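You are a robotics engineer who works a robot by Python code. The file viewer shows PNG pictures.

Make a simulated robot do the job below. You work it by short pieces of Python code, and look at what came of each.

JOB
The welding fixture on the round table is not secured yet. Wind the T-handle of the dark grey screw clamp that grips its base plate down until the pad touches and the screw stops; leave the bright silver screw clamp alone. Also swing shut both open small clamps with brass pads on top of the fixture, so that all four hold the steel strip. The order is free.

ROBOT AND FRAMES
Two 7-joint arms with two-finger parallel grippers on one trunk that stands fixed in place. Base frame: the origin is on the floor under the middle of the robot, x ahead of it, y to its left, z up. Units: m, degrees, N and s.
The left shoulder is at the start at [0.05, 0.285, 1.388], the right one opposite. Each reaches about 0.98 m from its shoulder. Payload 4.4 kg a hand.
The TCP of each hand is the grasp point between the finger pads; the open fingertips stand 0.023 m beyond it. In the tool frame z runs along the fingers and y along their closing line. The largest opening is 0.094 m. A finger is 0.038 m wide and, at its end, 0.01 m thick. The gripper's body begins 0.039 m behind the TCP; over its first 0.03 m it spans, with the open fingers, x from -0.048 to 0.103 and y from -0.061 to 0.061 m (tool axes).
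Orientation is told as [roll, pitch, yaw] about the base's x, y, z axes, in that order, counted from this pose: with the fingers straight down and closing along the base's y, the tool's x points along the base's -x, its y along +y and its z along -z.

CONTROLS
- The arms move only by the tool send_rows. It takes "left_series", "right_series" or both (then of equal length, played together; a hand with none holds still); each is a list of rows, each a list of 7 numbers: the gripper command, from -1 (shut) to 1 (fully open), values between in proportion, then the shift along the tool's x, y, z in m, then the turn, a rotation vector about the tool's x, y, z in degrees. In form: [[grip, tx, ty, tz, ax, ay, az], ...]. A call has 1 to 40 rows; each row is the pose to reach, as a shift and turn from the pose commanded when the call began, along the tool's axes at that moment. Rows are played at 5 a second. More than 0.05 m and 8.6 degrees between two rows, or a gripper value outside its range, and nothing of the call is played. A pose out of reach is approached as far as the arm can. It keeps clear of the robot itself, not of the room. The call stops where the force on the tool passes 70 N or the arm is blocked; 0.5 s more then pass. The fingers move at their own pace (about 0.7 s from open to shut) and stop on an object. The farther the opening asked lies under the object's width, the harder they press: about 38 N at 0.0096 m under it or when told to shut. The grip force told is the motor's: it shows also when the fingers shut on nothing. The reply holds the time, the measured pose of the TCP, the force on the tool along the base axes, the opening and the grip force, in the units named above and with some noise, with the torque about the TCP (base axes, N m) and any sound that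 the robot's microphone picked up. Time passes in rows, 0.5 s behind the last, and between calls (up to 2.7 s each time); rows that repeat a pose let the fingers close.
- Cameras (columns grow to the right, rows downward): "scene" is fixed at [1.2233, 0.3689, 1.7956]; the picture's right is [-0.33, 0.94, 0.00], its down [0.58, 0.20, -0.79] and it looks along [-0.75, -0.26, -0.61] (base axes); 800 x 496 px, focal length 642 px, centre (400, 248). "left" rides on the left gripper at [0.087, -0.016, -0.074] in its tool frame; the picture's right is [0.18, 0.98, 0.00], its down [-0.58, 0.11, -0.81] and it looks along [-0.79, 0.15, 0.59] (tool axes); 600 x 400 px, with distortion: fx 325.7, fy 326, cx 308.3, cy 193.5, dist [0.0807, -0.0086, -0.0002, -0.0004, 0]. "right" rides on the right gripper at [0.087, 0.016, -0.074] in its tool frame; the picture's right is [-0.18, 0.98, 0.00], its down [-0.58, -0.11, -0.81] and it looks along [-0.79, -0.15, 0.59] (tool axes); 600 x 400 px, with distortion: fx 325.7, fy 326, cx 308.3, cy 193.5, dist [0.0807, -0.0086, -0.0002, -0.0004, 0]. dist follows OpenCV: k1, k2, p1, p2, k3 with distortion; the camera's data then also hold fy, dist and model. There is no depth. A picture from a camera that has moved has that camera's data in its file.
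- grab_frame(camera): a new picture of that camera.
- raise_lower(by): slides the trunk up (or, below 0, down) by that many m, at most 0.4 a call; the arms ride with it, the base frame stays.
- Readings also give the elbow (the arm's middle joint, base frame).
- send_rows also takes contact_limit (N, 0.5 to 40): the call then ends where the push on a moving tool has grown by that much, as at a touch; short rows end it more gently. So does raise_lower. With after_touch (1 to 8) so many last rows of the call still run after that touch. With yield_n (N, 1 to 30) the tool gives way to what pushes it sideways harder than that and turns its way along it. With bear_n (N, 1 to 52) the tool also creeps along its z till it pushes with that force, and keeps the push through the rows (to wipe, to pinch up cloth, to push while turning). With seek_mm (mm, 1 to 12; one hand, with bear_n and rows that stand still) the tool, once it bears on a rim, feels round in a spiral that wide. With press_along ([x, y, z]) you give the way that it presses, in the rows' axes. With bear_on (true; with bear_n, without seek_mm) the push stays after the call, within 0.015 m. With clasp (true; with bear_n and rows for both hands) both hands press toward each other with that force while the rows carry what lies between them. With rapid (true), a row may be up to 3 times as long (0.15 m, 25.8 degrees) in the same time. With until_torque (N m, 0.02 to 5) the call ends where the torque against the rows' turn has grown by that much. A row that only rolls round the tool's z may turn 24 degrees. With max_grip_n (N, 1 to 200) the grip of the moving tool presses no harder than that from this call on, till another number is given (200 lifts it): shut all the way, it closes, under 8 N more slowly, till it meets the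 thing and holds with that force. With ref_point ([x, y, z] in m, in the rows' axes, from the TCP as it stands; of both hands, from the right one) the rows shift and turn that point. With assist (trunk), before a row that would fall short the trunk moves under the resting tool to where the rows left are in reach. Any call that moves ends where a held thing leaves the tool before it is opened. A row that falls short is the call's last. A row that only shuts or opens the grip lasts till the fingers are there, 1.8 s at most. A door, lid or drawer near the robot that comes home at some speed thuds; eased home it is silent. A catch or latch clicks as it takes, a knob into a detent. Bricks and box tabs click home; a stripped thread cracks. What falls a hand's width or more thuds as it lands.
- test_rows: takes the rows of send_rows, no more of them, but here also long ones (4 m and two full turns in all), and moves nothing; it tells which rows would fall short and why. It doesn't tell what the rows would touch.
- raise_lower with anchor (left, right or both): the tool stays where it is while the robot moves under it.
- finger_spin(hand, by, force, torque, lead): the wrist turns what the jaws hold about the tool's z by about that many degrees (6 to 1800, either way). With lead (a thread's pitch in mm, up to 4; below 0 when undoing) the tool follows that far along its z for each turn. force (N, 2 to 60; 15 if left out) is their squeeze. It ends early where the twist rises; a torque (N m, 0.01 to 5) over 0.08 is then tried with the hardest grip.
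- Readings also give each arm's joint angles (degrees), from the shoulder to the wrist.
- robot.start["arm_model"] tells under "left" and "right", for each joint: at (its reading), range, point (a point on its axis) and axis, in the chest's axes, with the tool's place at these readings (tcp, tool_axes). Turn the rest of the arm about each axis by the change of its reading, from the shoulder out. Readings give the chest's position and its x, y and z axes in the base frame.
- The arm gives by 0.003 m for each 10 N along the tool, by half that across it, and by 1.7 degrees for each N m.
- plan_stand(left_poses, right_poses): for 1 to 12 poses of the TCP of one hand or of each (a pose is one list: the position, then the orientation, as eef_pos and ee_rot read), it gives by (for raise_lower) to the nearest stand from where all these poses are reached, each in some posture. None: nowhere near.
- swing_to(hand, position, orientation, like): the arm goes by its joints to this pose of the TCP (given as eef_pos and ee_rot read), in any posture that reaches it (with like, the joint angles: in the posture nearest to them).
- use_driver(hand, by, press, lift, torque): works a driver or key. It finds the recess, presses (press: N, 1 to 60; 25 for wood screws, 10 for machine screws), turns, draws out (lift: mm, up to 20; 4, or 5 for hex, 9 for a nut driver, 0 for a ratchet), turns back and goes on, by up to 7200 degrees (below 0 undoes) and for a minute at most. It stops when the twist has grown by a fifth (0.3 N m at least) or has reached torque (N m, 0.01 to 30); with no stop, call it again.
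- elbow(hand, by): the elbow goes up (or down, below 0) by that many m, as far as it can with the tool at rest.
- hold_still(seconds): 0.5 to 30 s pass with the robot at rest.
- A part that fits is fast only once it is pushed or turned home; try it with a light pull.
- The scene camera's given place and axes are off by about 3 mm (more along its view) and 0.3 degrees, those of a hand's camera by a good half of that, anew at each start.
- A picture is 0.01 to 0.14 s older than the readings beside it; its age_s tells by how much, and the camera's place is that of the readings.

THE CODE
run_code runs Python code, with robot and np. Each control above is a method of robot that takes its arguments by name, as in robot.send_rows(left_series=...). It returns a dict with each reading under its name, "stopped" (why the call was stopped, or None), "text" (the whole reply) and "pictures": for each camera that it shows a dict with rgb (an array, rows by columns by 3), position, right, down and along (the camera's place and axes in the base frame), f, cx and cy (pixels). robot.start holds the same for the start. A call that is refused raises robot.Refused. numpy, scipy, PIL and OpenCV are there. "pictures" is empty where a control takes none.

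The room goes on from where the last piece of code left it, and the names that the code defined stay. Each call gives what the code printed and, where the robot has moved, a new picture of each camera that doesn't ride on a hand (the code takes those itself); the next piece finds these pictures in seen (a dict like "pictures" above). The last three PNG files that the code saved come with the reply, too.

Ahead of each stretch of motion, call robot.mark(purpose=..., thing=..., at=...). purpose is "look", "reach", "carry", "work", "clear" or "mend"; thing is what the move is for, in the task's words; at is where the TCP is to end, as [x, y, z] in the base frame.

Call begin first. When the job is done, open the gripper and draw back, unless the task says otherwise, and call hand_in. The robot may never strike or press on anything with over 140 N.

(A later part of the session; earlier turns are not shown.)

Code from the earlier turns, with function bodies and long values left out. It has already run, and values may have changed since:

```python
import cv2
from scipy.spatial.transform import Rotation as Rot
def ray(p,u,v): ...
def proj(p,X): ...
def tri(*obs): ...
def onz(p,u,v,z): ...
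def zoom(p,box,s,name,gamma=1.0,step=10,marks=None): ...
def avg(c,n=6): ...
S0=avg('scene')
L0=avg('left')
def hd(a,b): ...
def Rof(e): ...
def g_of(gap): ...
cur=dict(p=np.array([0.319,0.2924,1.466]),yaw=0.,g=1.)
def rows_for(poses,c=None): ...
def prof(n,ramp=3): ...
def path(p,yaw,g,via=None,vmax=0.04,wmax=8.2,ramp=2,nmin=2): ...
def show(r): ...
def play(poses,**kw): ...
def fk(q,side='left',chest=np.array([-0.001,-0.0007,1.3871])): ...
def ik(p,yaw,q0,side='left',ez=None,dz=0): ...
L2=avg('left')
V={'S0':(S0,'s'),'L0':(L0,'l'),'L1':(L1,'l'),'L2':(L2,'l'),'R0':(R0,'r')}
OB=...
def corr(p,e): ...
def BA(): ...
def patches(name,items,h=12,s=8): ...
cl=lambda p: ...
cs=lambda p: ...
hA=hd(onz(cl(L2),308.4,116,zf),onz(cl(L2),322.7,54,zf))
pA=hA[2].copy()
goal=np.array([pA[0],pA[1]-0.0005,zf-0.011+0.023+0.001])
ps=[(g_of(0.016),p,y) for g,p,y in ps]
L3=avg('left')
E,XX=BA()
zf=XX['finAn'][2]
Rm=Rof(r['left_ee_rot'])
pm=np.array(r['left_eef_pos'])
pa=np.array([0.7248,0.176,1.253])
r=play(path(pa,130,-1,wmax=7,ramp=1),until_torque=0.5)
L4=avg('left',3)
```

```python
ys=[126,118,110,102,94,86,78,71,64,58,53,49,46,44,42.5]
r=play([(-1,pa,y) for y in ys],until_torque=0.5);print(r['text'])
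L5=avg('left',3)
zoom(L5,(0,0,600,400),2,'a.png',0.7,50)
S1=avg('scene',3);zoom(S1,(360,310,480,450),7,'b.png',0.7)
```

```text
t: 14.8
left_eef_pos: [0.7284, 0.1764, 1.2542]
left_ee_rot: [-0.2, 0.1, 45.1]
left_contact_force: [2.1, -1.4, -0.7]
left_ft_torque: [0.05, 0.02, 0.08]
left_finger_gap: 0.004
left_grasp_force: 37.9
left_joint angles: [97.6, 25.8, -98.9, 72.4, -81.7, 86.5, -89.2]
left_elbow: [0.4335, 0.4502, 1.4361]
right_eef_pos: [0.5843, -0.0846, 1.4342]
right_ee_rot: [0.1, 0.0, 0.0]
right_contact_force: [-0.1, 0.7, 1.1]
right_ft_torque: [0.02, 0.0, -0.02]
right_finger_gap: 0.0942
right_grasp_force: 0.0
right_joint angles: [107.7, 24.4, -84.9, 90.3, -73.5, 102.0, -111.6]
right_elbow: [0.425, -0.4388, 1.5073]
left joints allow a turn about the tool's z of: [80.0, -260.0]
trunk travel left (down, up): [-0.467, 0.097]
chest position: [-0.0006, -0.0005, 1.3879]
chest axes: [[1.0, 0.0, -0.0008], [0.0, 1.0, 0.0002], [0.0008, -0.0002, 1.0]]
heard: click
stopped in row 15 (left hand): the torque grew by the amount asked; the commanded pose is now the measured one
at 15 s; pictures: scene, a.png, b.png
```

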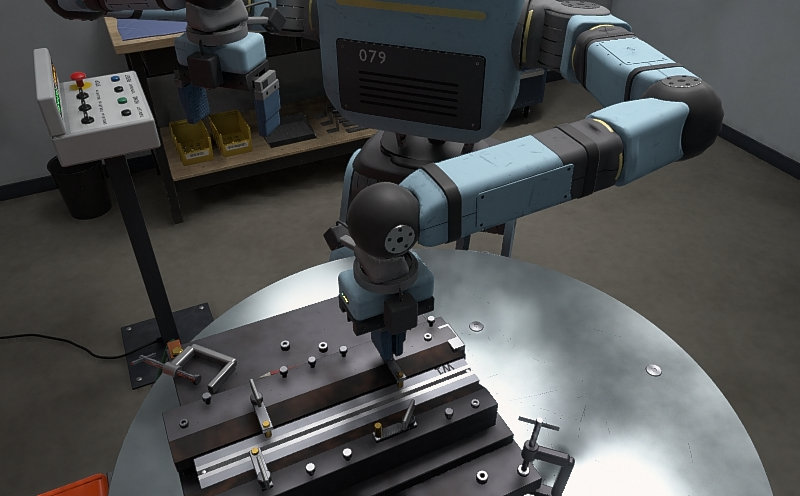

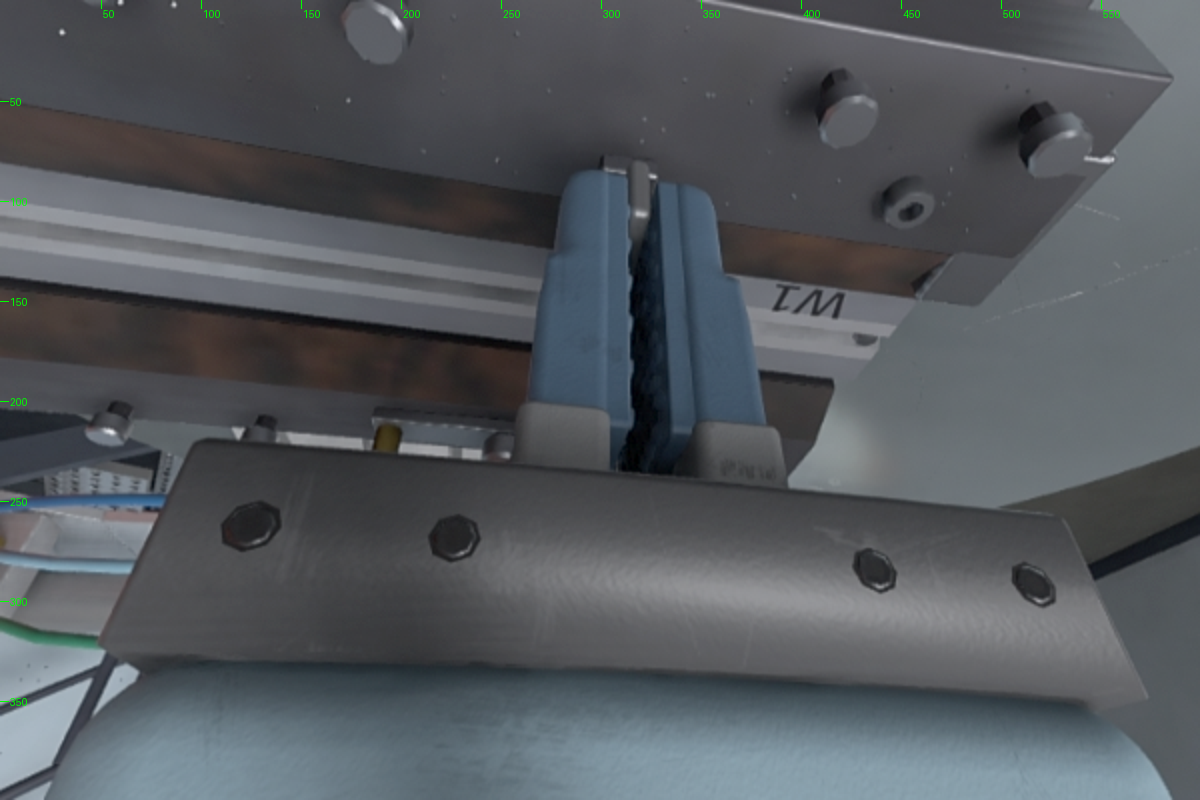

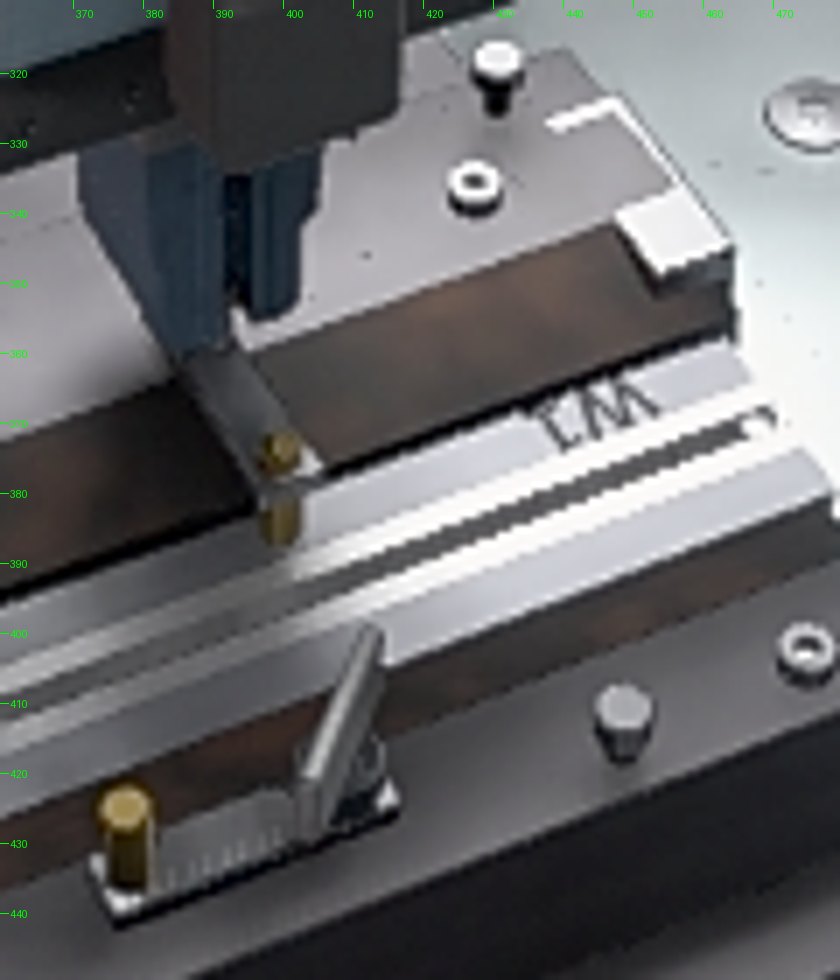

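```python
def sync(r,yaw_near):
    y=r['left_ee_rot'][2];y+=360*round((yaw_near-y)/360)
    cur.update(p=np.array(r['left_eef_pos']),yaw=y)
sync(r,45)
def shift(a,b,box):
    f=lambda p:cv2.Laplacian(cv2.GaussianBlur(cv2.cvtColor(p['rgb'],cv2.COLOR_RGB2GRAY).astype(np.float32),(0,0),1),cv2.CV_32F)[box[1]:box[3],box[0]:box[2]].copy()
    return np.round(cv2.phaseCorrelate(f(a),f(b))[0],2)
print('fixture shift px',shift(S0,S1,(160,368,288,496)))
mA=hd(onz(cs(S0),390.5,333.7,1.24),onz(cs(S0),381.8,350,1.24))[2];mB=hd(onz(cs(S0),412.7,399,1.24),onz(cs(S0),404.3,419.5,1.24))[2]
pb=np.array([0.7258,0.1753,1.2535])+(mB-mA);print(mA,mB,pb)
g=g_of(0.017);p0=cur['p'].copy();y0=cur['yaw']
robot.mark(purpose='clear',thing='near small clamp with brass pad',at=[float(x) for x in p0+[0,0,.022]])
r=play([(g,p0,y0),(g,p0+[0,0,.008],y0),(g,p0+[0,0,.022],y0)]);show(r)
robot.mark(purpose='reach',thing='far open small clamp with brass pad',at=[float(x) for x in pb])
ps=path(pb+[0,0,.022],180,g,via=[(p0+pb)/2+[0,0,.04]],ramp=1)
r=play(ps);show(r)
L6=avg('left',4)
zoom(L6,(0,0,600,400),2,'a.png',0.7,50)
zoom(L6,(220,10,400,160),7,'b.png',0.7,10,marks=proj(cl(L6),[[pb[0]+d,pb[1],1.2395] for d in(-.015,0,.015)]))
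```

```text
fixture shift px [-0.   -0.01]
[0.7254 0.176  1.24  ] [0.8098 0.233  1.24  ] [0.8102 0.2323 1.2535]
t 16.0 stopped None {'eef_pos': [0.7263, 0.1785, 1.2759], 'ee_rot': [-0.3, 0.1, 45.1], 'contact_force': [-0.2, 0.5, -0.2], 'ft_torque': [-0.01, 0.0, 0.0], 'finger_gap': 0.0171, 'grasp_force': 0.2, 'joint angles': [99.1, 25.9, -98.1, 72.1, -80.9, 88.3, -89.4], 'elbow': [0.4295, 0.4503, 1.4432]}
t 19.9 stopped None {'eef_pos': [0.8087, 0.2328, 1.2754], 'ee_rot': [0.6, 0.1, 179.8], 'contact_force': [-0.1, -0.4, 0.5], 'ft_torque': [-0.04, 0.0, 0.02], 'finger_gap': 0.0171, 'grasp_force': 0.0, 'joint angles': [99.3, 19.7, -103.3, 49.5, -76.3, 87.7, 28.2], 'elbow': [0.4474, 0.4085, 1.4491]}
at 20 s; pictures: scene, a.png, b.png
```

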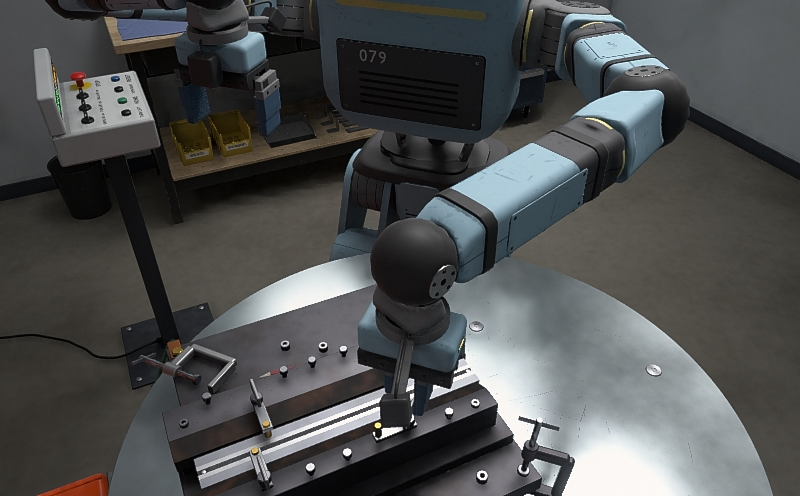

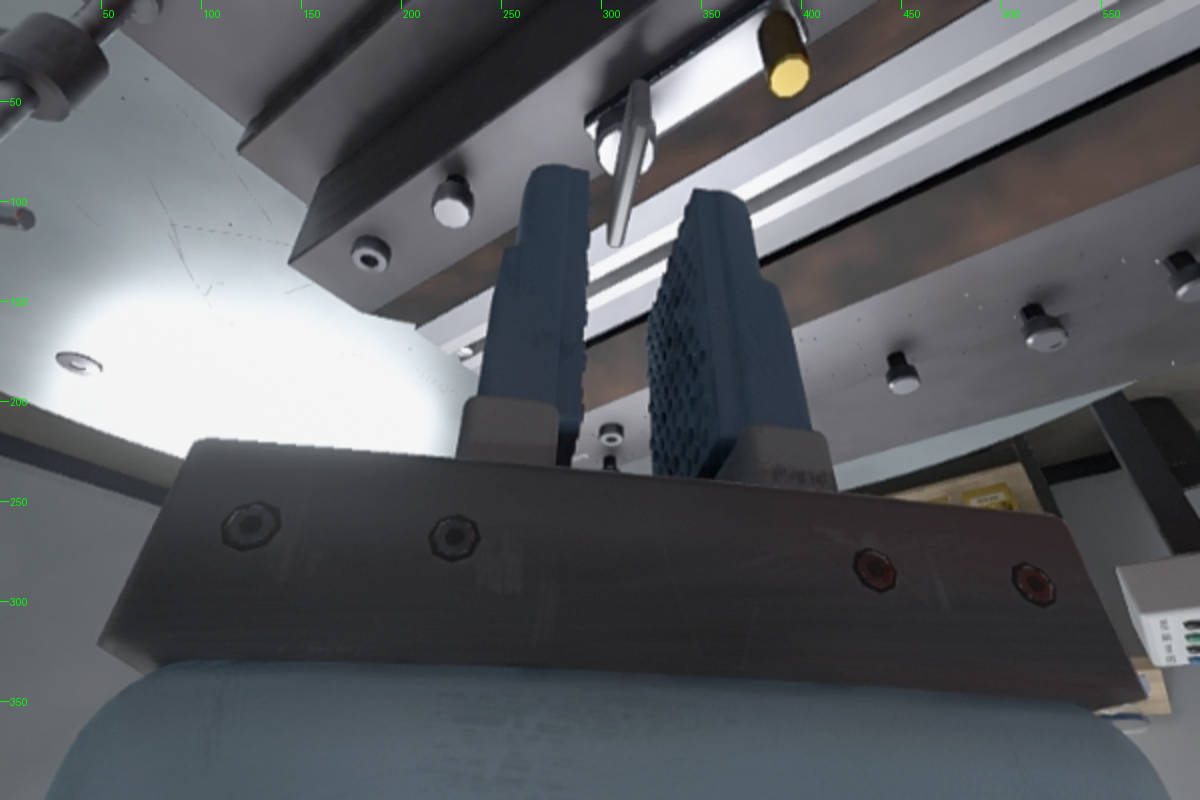

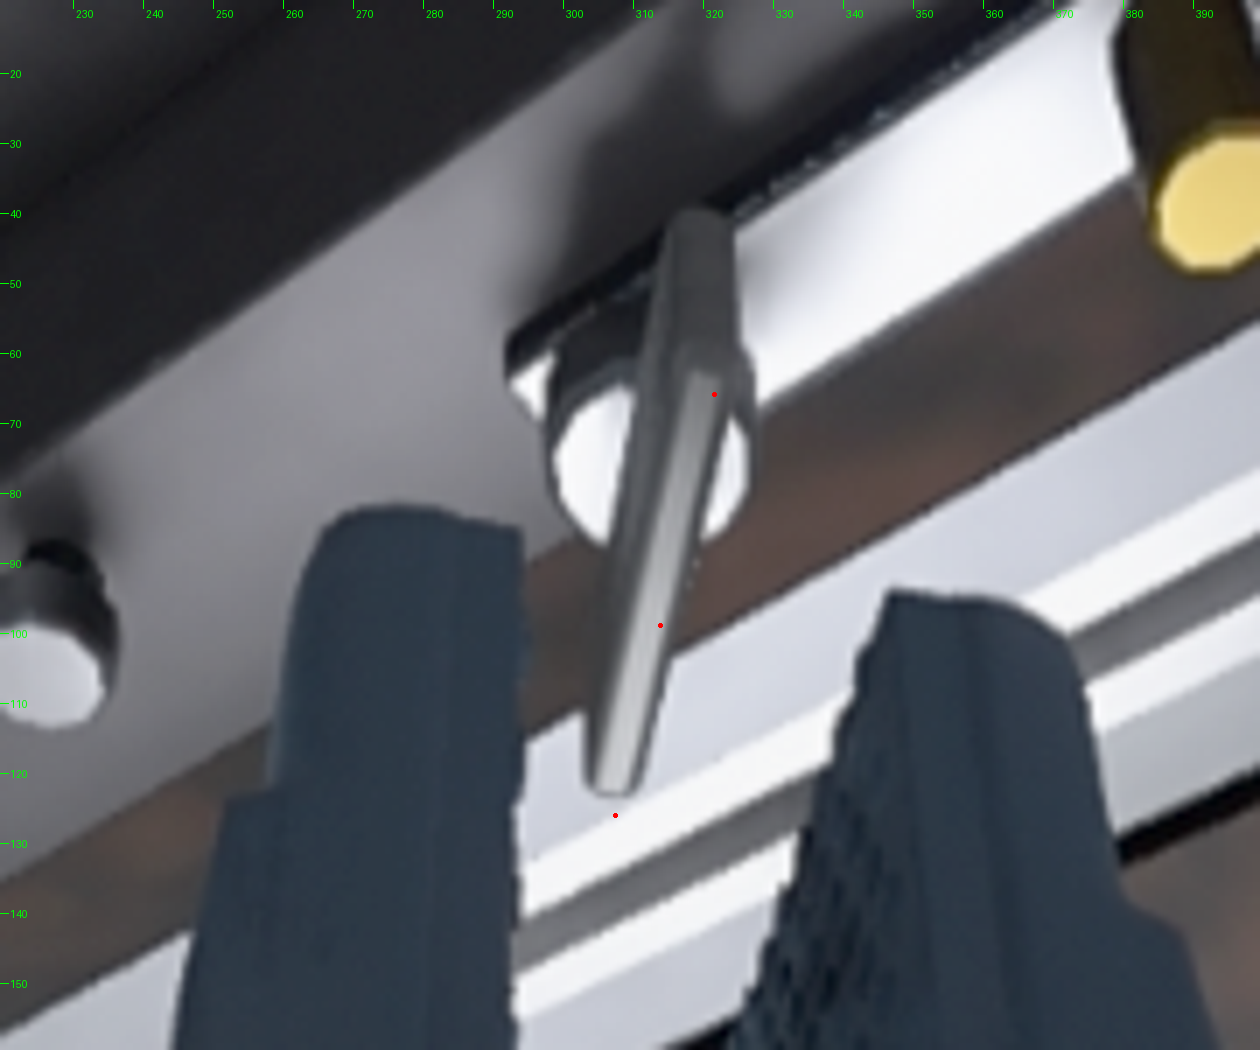

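```python
hB=hd(onz(cl(L6),307,122.7,1.2395),onz(cl(L6),320.5,62.5,1.2395));print(hB)
pb=np.array([hB[2][0],hB[2][1]-0.0005,1.2535])
r=play(path(pb,180,g,vmax=0.006,ramp=1),contact_limit=6);show(r)
assert not r['stopped']
L7=avg('left',3)
robot.mark(purpose='work',thing='far open small clamp with brass pad',at=[float(x) for x in pb])
r=play([(-1,pb,180)]*2);show(r)
assert 0.002<r['left_finger_gap']<0.006
ys=[175,167,159,151,143,135,127,119,111,103,95,87,79,71,64,58,53,49,46,44,42.5]
r=play([(-1,pb,y) for y in ys],until_torque=0.5);print(r['text'])
L8=avg('left',3)
zoom(L8,(0,0,600,400),2,'a.png',0.7,50)
zoom(L7,(0,0,600,400),2,'c.png',0.7,50)
S2=avg('scene',3);zoom(S2,(360,310,480,450),7,'b.png',0.7)
```

```text
(0.4, 0.0294, array([0.8118, 0.2329, 1.2395]))
t 21.5 stopped None {'eef_pos': [0.8096, 0.2342, 1.2529], 'ee_rot': [0.5, 0.1, 179.6], 'contact_force': [0.0, -0.2, -0.6], 'ft_torque': [-0.02, 0.01, -0.01], 'finger_gap': 0.0171, 'grasp_force': 0.1, 'joint angles': [97.6, 19.7, -103.6, 49.4, -76.9, 86.1, 28.1], 'elbow': [0.4479, 0.4064, 1.4359]}
t 22.2 stopped None {'eef_pos': [0.8084, 0.2317, 1.2529], 'ee_rot': [0.5, 0.1, 179.6], 'contact_force': [-0.4, -1.9, -0.5], 'mean force': [0.11, -1.05, 0.01], 'ft_torque': [0.1, 0.04, -0.04], 'finger_gap': 0.004, 'grasp_force': 37.9, 'joint angles': [97.6, 19.6, -103.6, 49.4, -77.0, 86.1, 28.1], 'elbow': [0.4479, 0.4064, 1.4359]}
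t: 27.3
left_eef_pos: [0.8132, 0.2343, 1.254]
left_ee_rot: [-0.4, 0.2, 45.0]
left_contact_force: [1.5, 0.8, -0.7]
left_ft_torque: [0.03, 0.03, 0.11]
left_finger_gap: 0.004
left_grasp_force: 37.4
left_joint angles: [95.4, 19.6, -98.4, 48.6, -81.7, 88.3, -106.6]
left_elbow: [0.4527, 0.4088, 1.4219]
right_eef_pos: [0.5835, -0.0842, 1.4343]
right_ee_rot: [0.0, 0.0, 0.0]
right_contact_force: [0.0, 0.3, 0.1]
right_ft_torque: [-0.02, -0.02, -0.01]
right_finger_gap: 0.0942
right_grasp_force: 0.1
right_joint angles: [107.6, 24.4, -84.9, 90.3, -73.6, 102.0, -111.6]
right_elbow: [0.4235, -0.4368, 1.5063]
left joints allow a turn about the tool's z of: [60.0, -280.0]
trunk travel left (down, up): [-0.467, 0.096]
chest position: [0.0012, 0.0001, 1.3883]
chest axes: [[1.0, 0.0, -0.0006], [0.0, 1.0, -0.0002], [0.0006, 0.0002, 1.0]]
heard: click
stopped in row 21 (left hand): the torque grew by the amount asked; the commanded pose is now the measured one
at 27 s; pictures: scene, a.png, c.png, b.png
```

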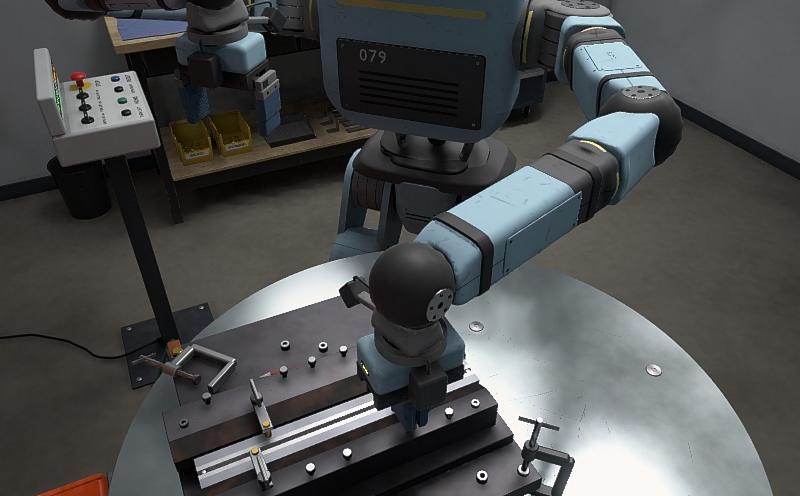

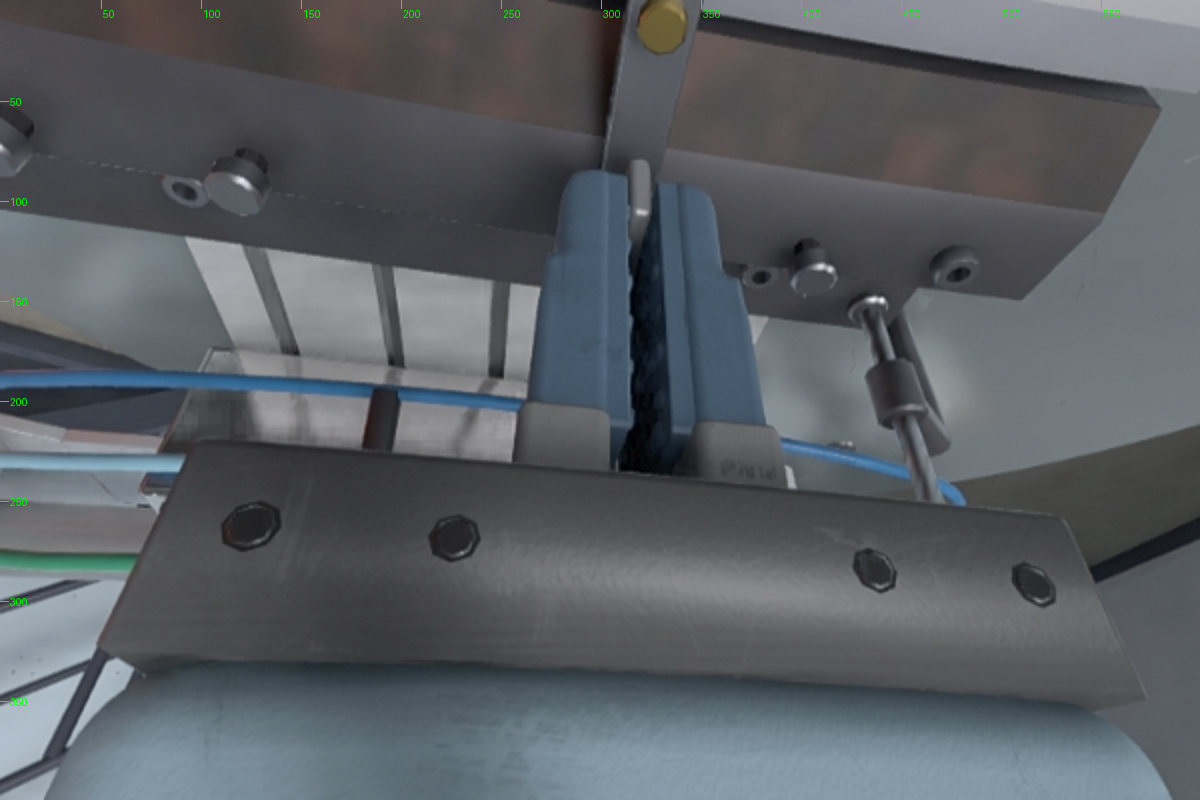

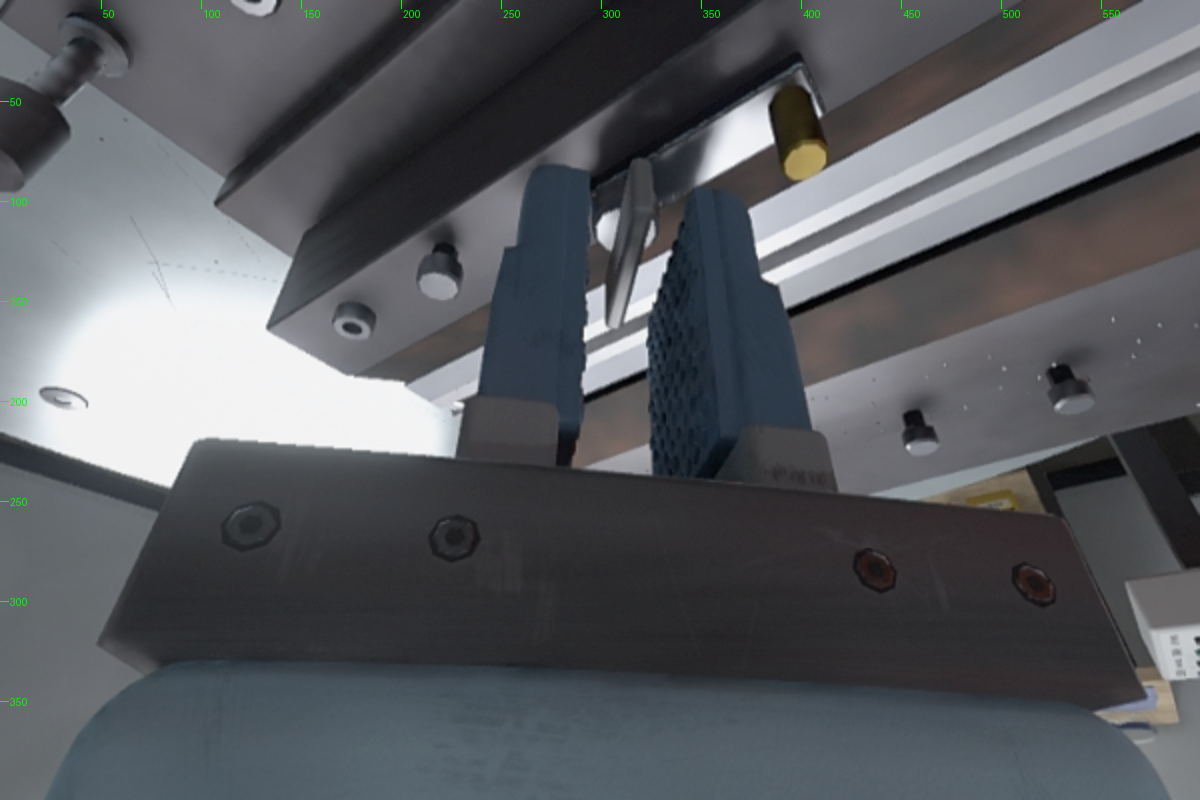

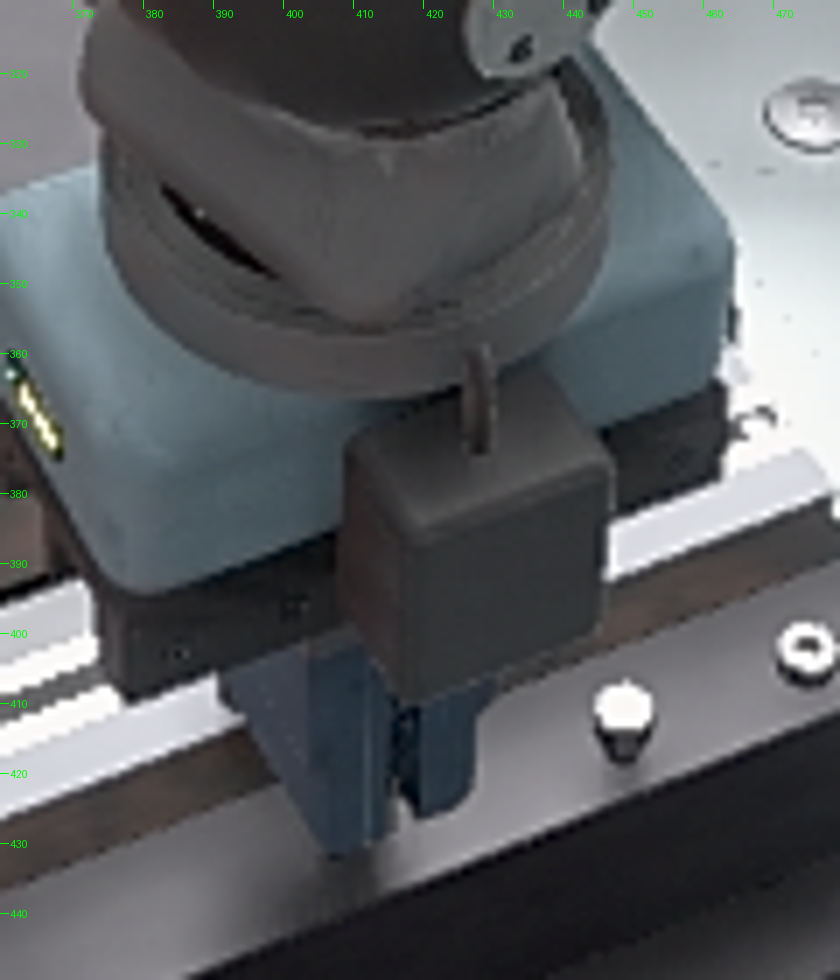

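```python
rB=r
zoom(L8,(360,110,500,260),7,'a.png',0.8)
zoom(L7,(0,0,150,130),7,'b.png',0.8)
zoom(L6,(0,0,150,130),7,'c.png',0.8)
print('fixture shift px',shift(S0,S2,(160,368,288,496)))
```

```text
fixture shift px [0.02 0.01]
at 27 s; pictures: a.png, b.png, c.png
```

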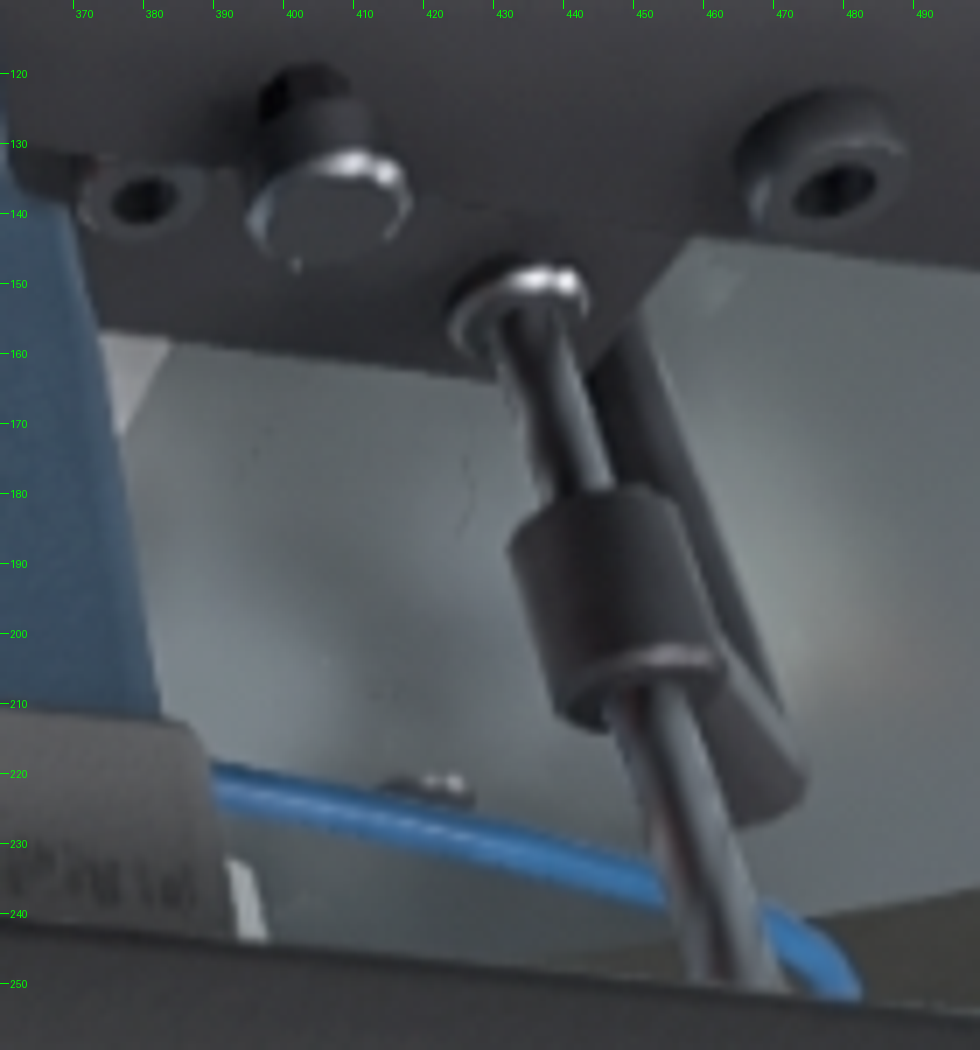

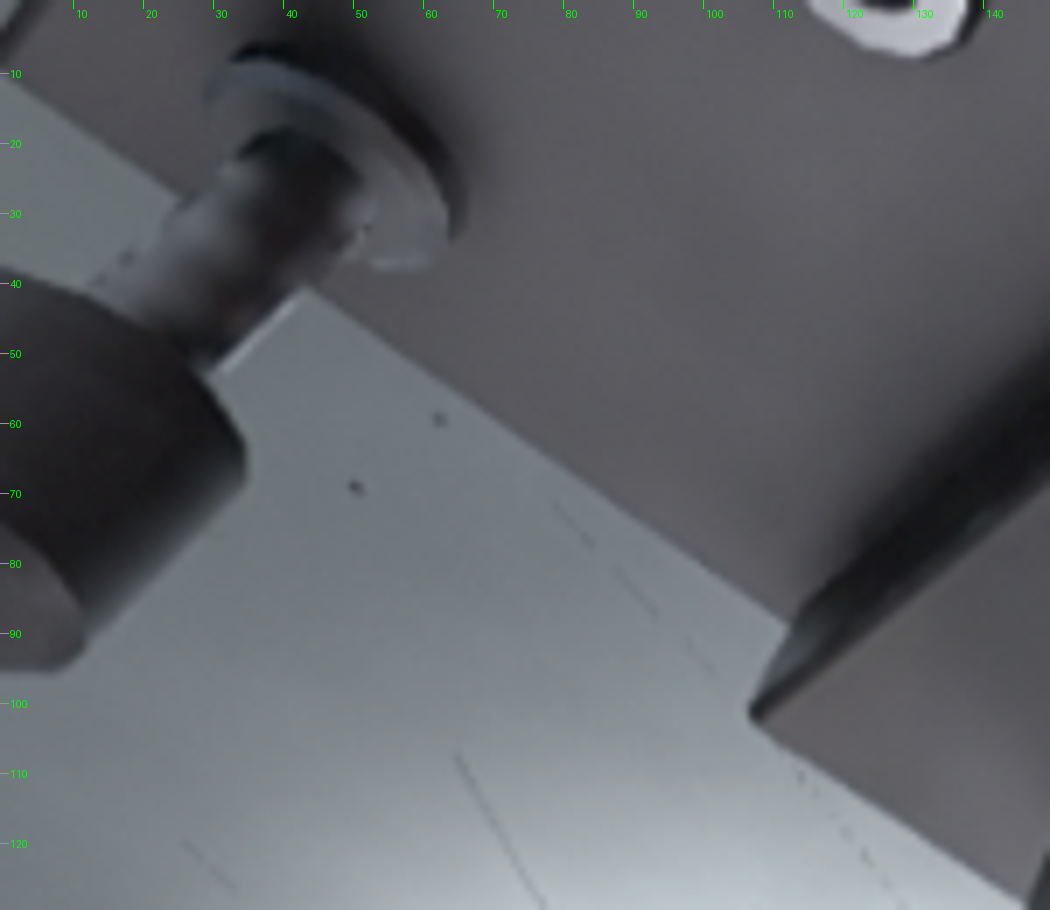

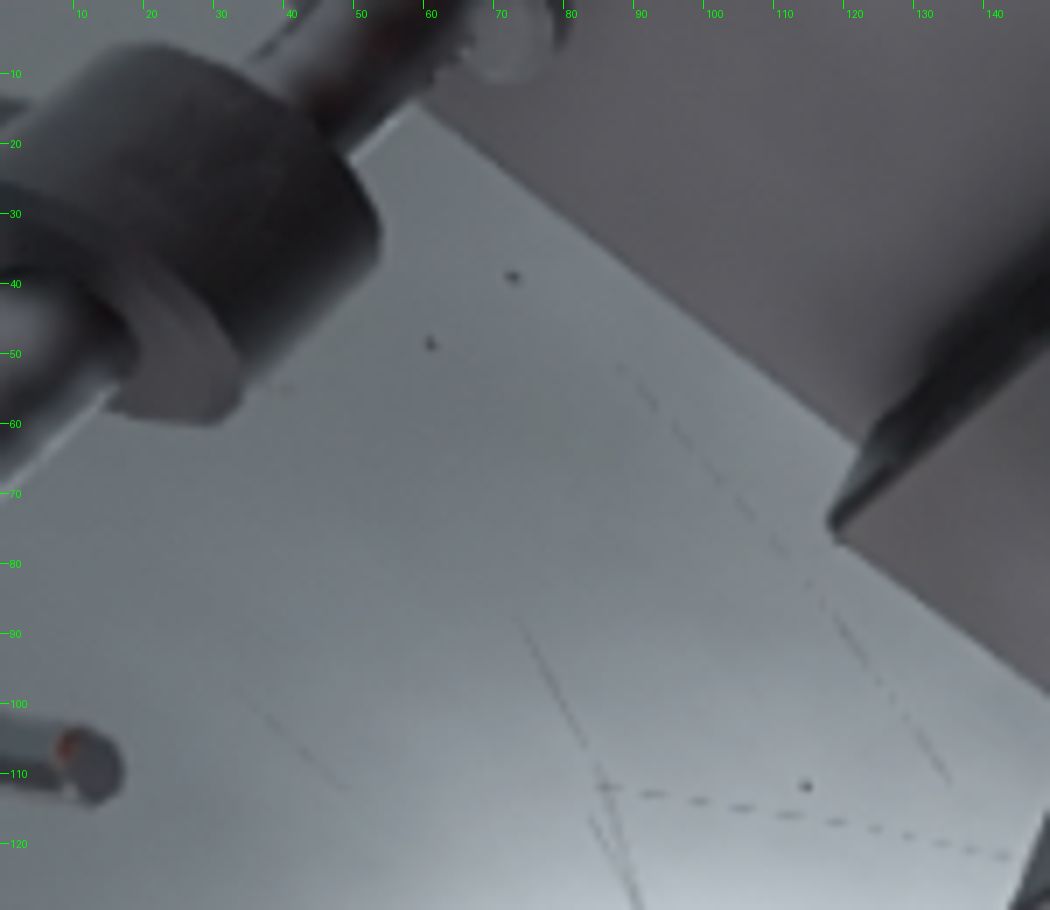

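```python
print('pad',tri((cl(L8),434.3,156),(cl(L7),43,25.5),(cs(S0),523,469)),tri((cl(L8),434.3,156),(cl(L7),43,25.5)))
print('boss top',tri((cl(L8),451,210),(cl(L6),5,47.5),(cs(S0),531.3,445.3)))
print('bar end',tri((cl(L6),12,109),(cs(S0),518.3,417.3)))
print('sock on plate',tri((cl(L8),380,138.3),(cs(S0),482,475)))
print('boltfar',tri((cl(L8),406.7,141),(cl(L7),218.5,143),(cl(L6),225.5,105.5)))
for z in(1.24,1.2425,1.245): print('T',hd(onz(cs(S0),518.3,417.3,z),onz(cs(S0),558.6,428.6,z)))
sync(rB,45)
p0=cur['p'].copy()
pt=np.array([0.785,0.363,1.258])
T=[(0,p0+[0,0,.03],45),(0,(p0+pt)/2+[0,0,.04],160),(0,pt+[0,0,.03],270),(0,pt,270),(0,pt,180),(0,pt,90),(0,pt,0),(0,pt,-30),(0,pt,-60),(0,pt,-90)]
print(robot.test_rows(left_series=rows_for(T))['text'])
```

```text
pad (array([0.7882, 0.3607, 1.1642]), [0.0005, 0.0006, 0.0002]) (array([0.788 , 0.3611, 1.1639]), [0.0005, 0.0005])
boss top (array([0.7879, 0.364 , 1.2093]), [0.0004, 0.0005, 0.0001])
bar end (array([0.7877, 0.3456, 1.2468]), [0.0008, 0.0008])
sock on plate (array([0.8123, 0.3195, 1.1664]), [0.0001, 0.0001])
boltfar (array([0.7857, 0.271 , 1.224 ]), [0.0007, 0.0004, 0.001])
T (89.7, 0.042, array([0.7813, 0.3662, 1.24  ]))
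T (89.9, 0.0419, array([0.7832, 0.3662, 1.2425]))
T (89.9, 0.0417, array([0.7852, 0.3662, 1.245 ]))
left hand would fall short: row 8, 9, 10 (row 8: joint 7 at its end (1 is at the shoulder); short by 0.0 m and 15.0 degrees; another posture of the arm reaches the last pose; with assist the robot looks for a place from which the rows are in reach)
at 27 s; pictures: scene
```

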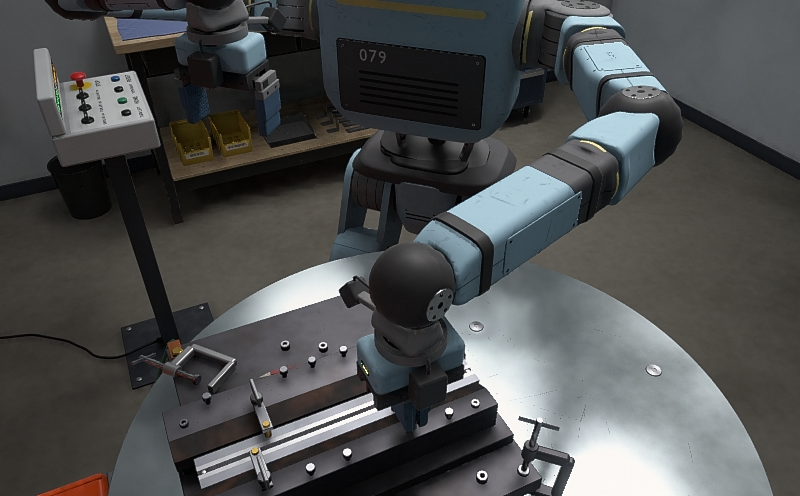

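```python
print('plate corner',tri((cl(L8),442.7,165.6),(cs(S0),541,478)),tri((cl(L8),442.7,165.6),(cs(S0),541,478),(cl(L0),309,204.5)))
for uv in[(60,190),(200,195),(250,202),(400,223),(440,230),(470,241),(479,250)]:
    best=min((tri((cl(L8),*uv),(cl(L0),u,np.interp(u,[292,310,330,350,370,385,396],[234,228,223,219.5,218,220,226]))) for u in range(292,397,2)),key=lambda t:t[1][0])
    print(uv,best)
zoom(L0,(270,170,430,260),8,'a.png',0.7)
zoom(L4,(0,90,130,220),7,'b.png',0.7)
```

```text
plate corner (array([0.7876, 0.3816, 1.1578]), [0.0006, 0.0006]) (array([0.7879, 0.3807, 1.1586]), [0.0009, 0.0009, 0.001])
(60, 190) (array([-0.6505, -0.1617,  2.1103]), [0.0002, 0.0002])
(200, 195) (array([1.3955, 0.5745, 0.8281]), [0.0, 0.0])
(250, 202) (array([1.1332, 0.5076, 0.9888]), [0.0, 0.0])
(400, 223) (array([0.8405, 0.4236, 1.1718]), [0.0, 0.0])
(440, 230) (array([0.8104, 0.434 , 1.1835]), [0.0, 0.0])
(470, 241) (array([0.7953, 0.4784, 1.1786]), [0.0, 0.0])
(479, 250) (array([0.7943, 0.5185, 1.1716]), [0.0003, 0.0003])
at 27 s; pictures: a.png, b.png
```

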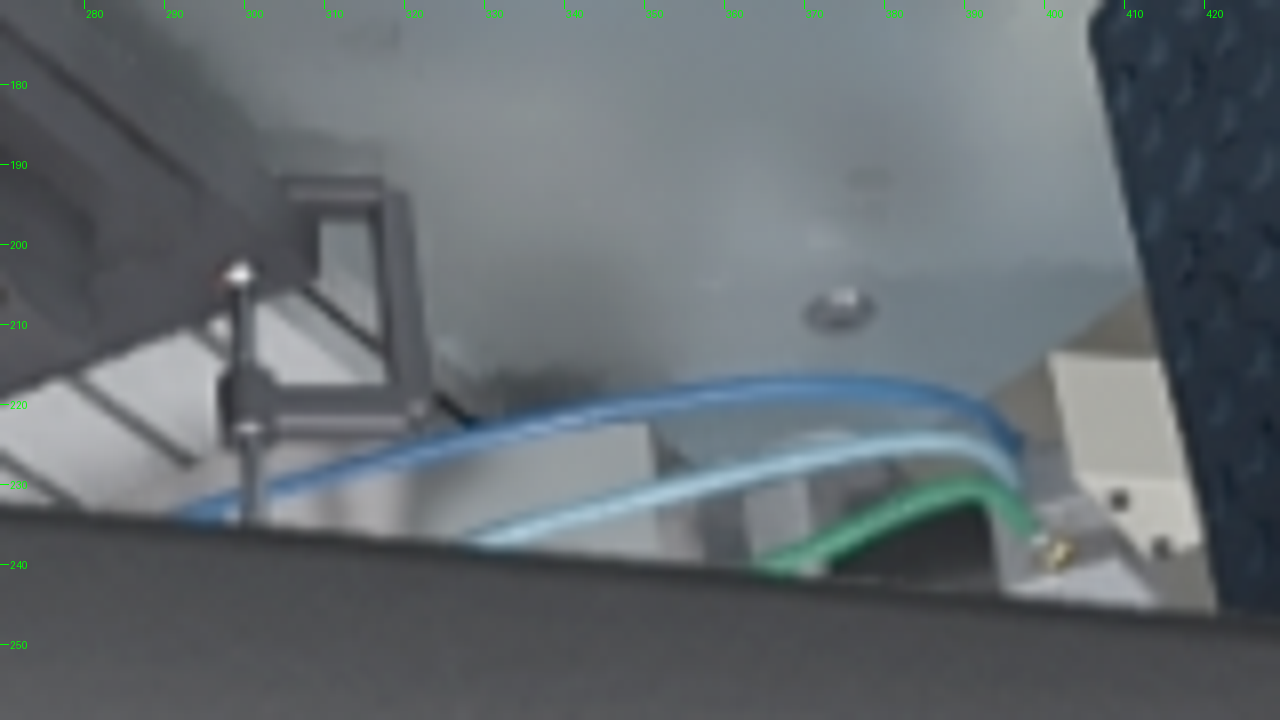

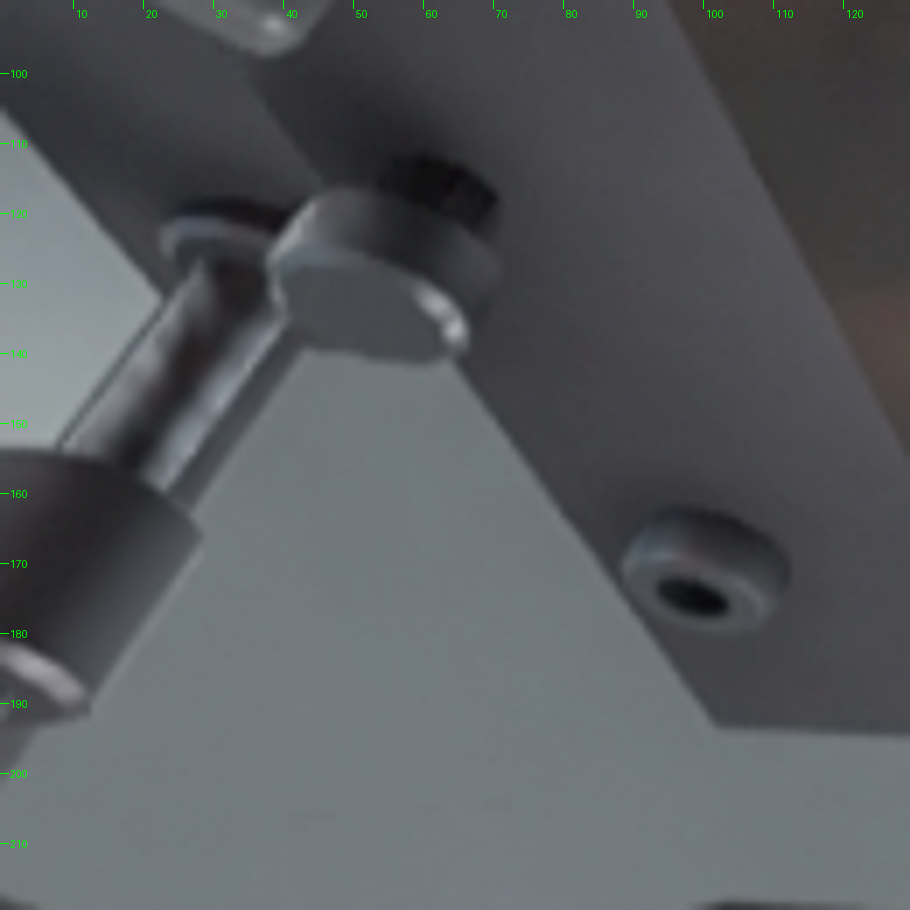

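```python
C=dict(p=np.array(rB['left_eef_pos']),R=Rof(rB['left_ee_rot']))
def Rt(yaw,tilt): # tilt: rotation vector (deg, base axes) applied to the upright tool
    return Rot.from_rotvec(np.radians(tilt)).as_matrix()@Rof([0,0,yaw])
def rows2(poses):
    out=[];prev=np.zeros(3)
    for g,p,R in poses:
        v=np.degrees(Rot.from_matrix(C['R'].T@R).as_rotvec());n=np.linalg.norm(v)
        if n>1e-6: v=min([v,v/n*(n-360)],key=lambda w:np.linalg.norm(w-prev))
        prev=v;out.append([float(g),*[round(float(x),6) for x in C['R'].T@(np.array(p)-C['p'])],*[round(float(x),4) for x in v]])
    return out
def play2(poses,**kw):
    r=robot.send_rows(left_series=rows2(poses),**kw)
    if r['stopped']: C.update(p=np.array(r['left_eef_pos']),R=Rof(r['left_ee_rot']))
    else: C.update(p=np.array(poses[-1][1]),R=poses[-1][2])
    return r
tilt=np.array([-3.8,0,0]);ax=-Rt(0,tilt)[:,2];bar=np.array([0.7877,0.3665,1.2465])
p0=C['p'].copy();Rc=C['R'].copy()
robot.mark(purpose='clear',thing='far small clamp with brass pad',at=[float(x) for x in p0+[0,0,.024]])
r=play2([(g,p0,Rc),(g,p0+[0,0,.008],Rc),(g,p0+[0,0,.024],Rc)]);show(r)
cur.update(p=p0+[0,0,.024],yaw=45.,g=g)
hov=bar+ax*0.042
ps=path(hov,270,g_of(0.026),via=[(p0+hov)/2+[0,0,.04]],ramp=1)
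ps=[(gg,p,Rt(y,tilt*(y-45)/225)) for gg,p,y in ps]
robot.mark(purpose='reach',thing='T-handle of the dark grey screw clamp',at=[float(x) for x in bar+ax*0.013])
r=play2(ps);show(r);print(hov,len(ps))
L9=avg('left',4)
zoom(L9,(0,0,600,400),2,'a.png',0.7,50)
zoom(L9,(220,0,400,150),7,'b.png',0.7,10,marks=proj(cl(L9),[bar+[0,d,-d*.066] for d in(-.021,0,.021)]))
S3=avg('scene',4);zoom(S3,(340,300,600,496),5,'c.png',0.7)
```

```text
t 28.6 stopped None {'eef_pos': [0.8115, 0.2309, 1.2775], 'ee_rot': [-0.4, 0.2, 45.0], 'contact_force': [-0.3, -0.3, -0.6], 'ft_torque': [0.01, 0.03, 0.0], 'finger_gap': 0.017, 'grasp_force': 0.1, 'joint angles': [97.1, 19.4, -97.8, 48.3, -81.2, 90.1, -106.5], 'elbow': [0.4472, 0.4069, 1.4324]}
t 34.7 stopped None {'eef_pos': [0.7875, 0.368, 1.29], 'ee_rot': [0.2, -3.6, -90.0], 'contact_force': [0.4, -0.5, -0.9], 'ft_torque': [-0.02, -0.03, 0.01], 'finger_gap': 0.0259, 'grasp_force': 0.0, 'joint angles': [102.6, 33.1, -107.1, 55.3, -72.4, 86.5, 110.2], 'elbow': [0.406, 0.4952, 1.465]}
[0.7877     0.3692835  1.28840766] 29
at 35 s; pictures: scene, a.png, b.png, c.png
```

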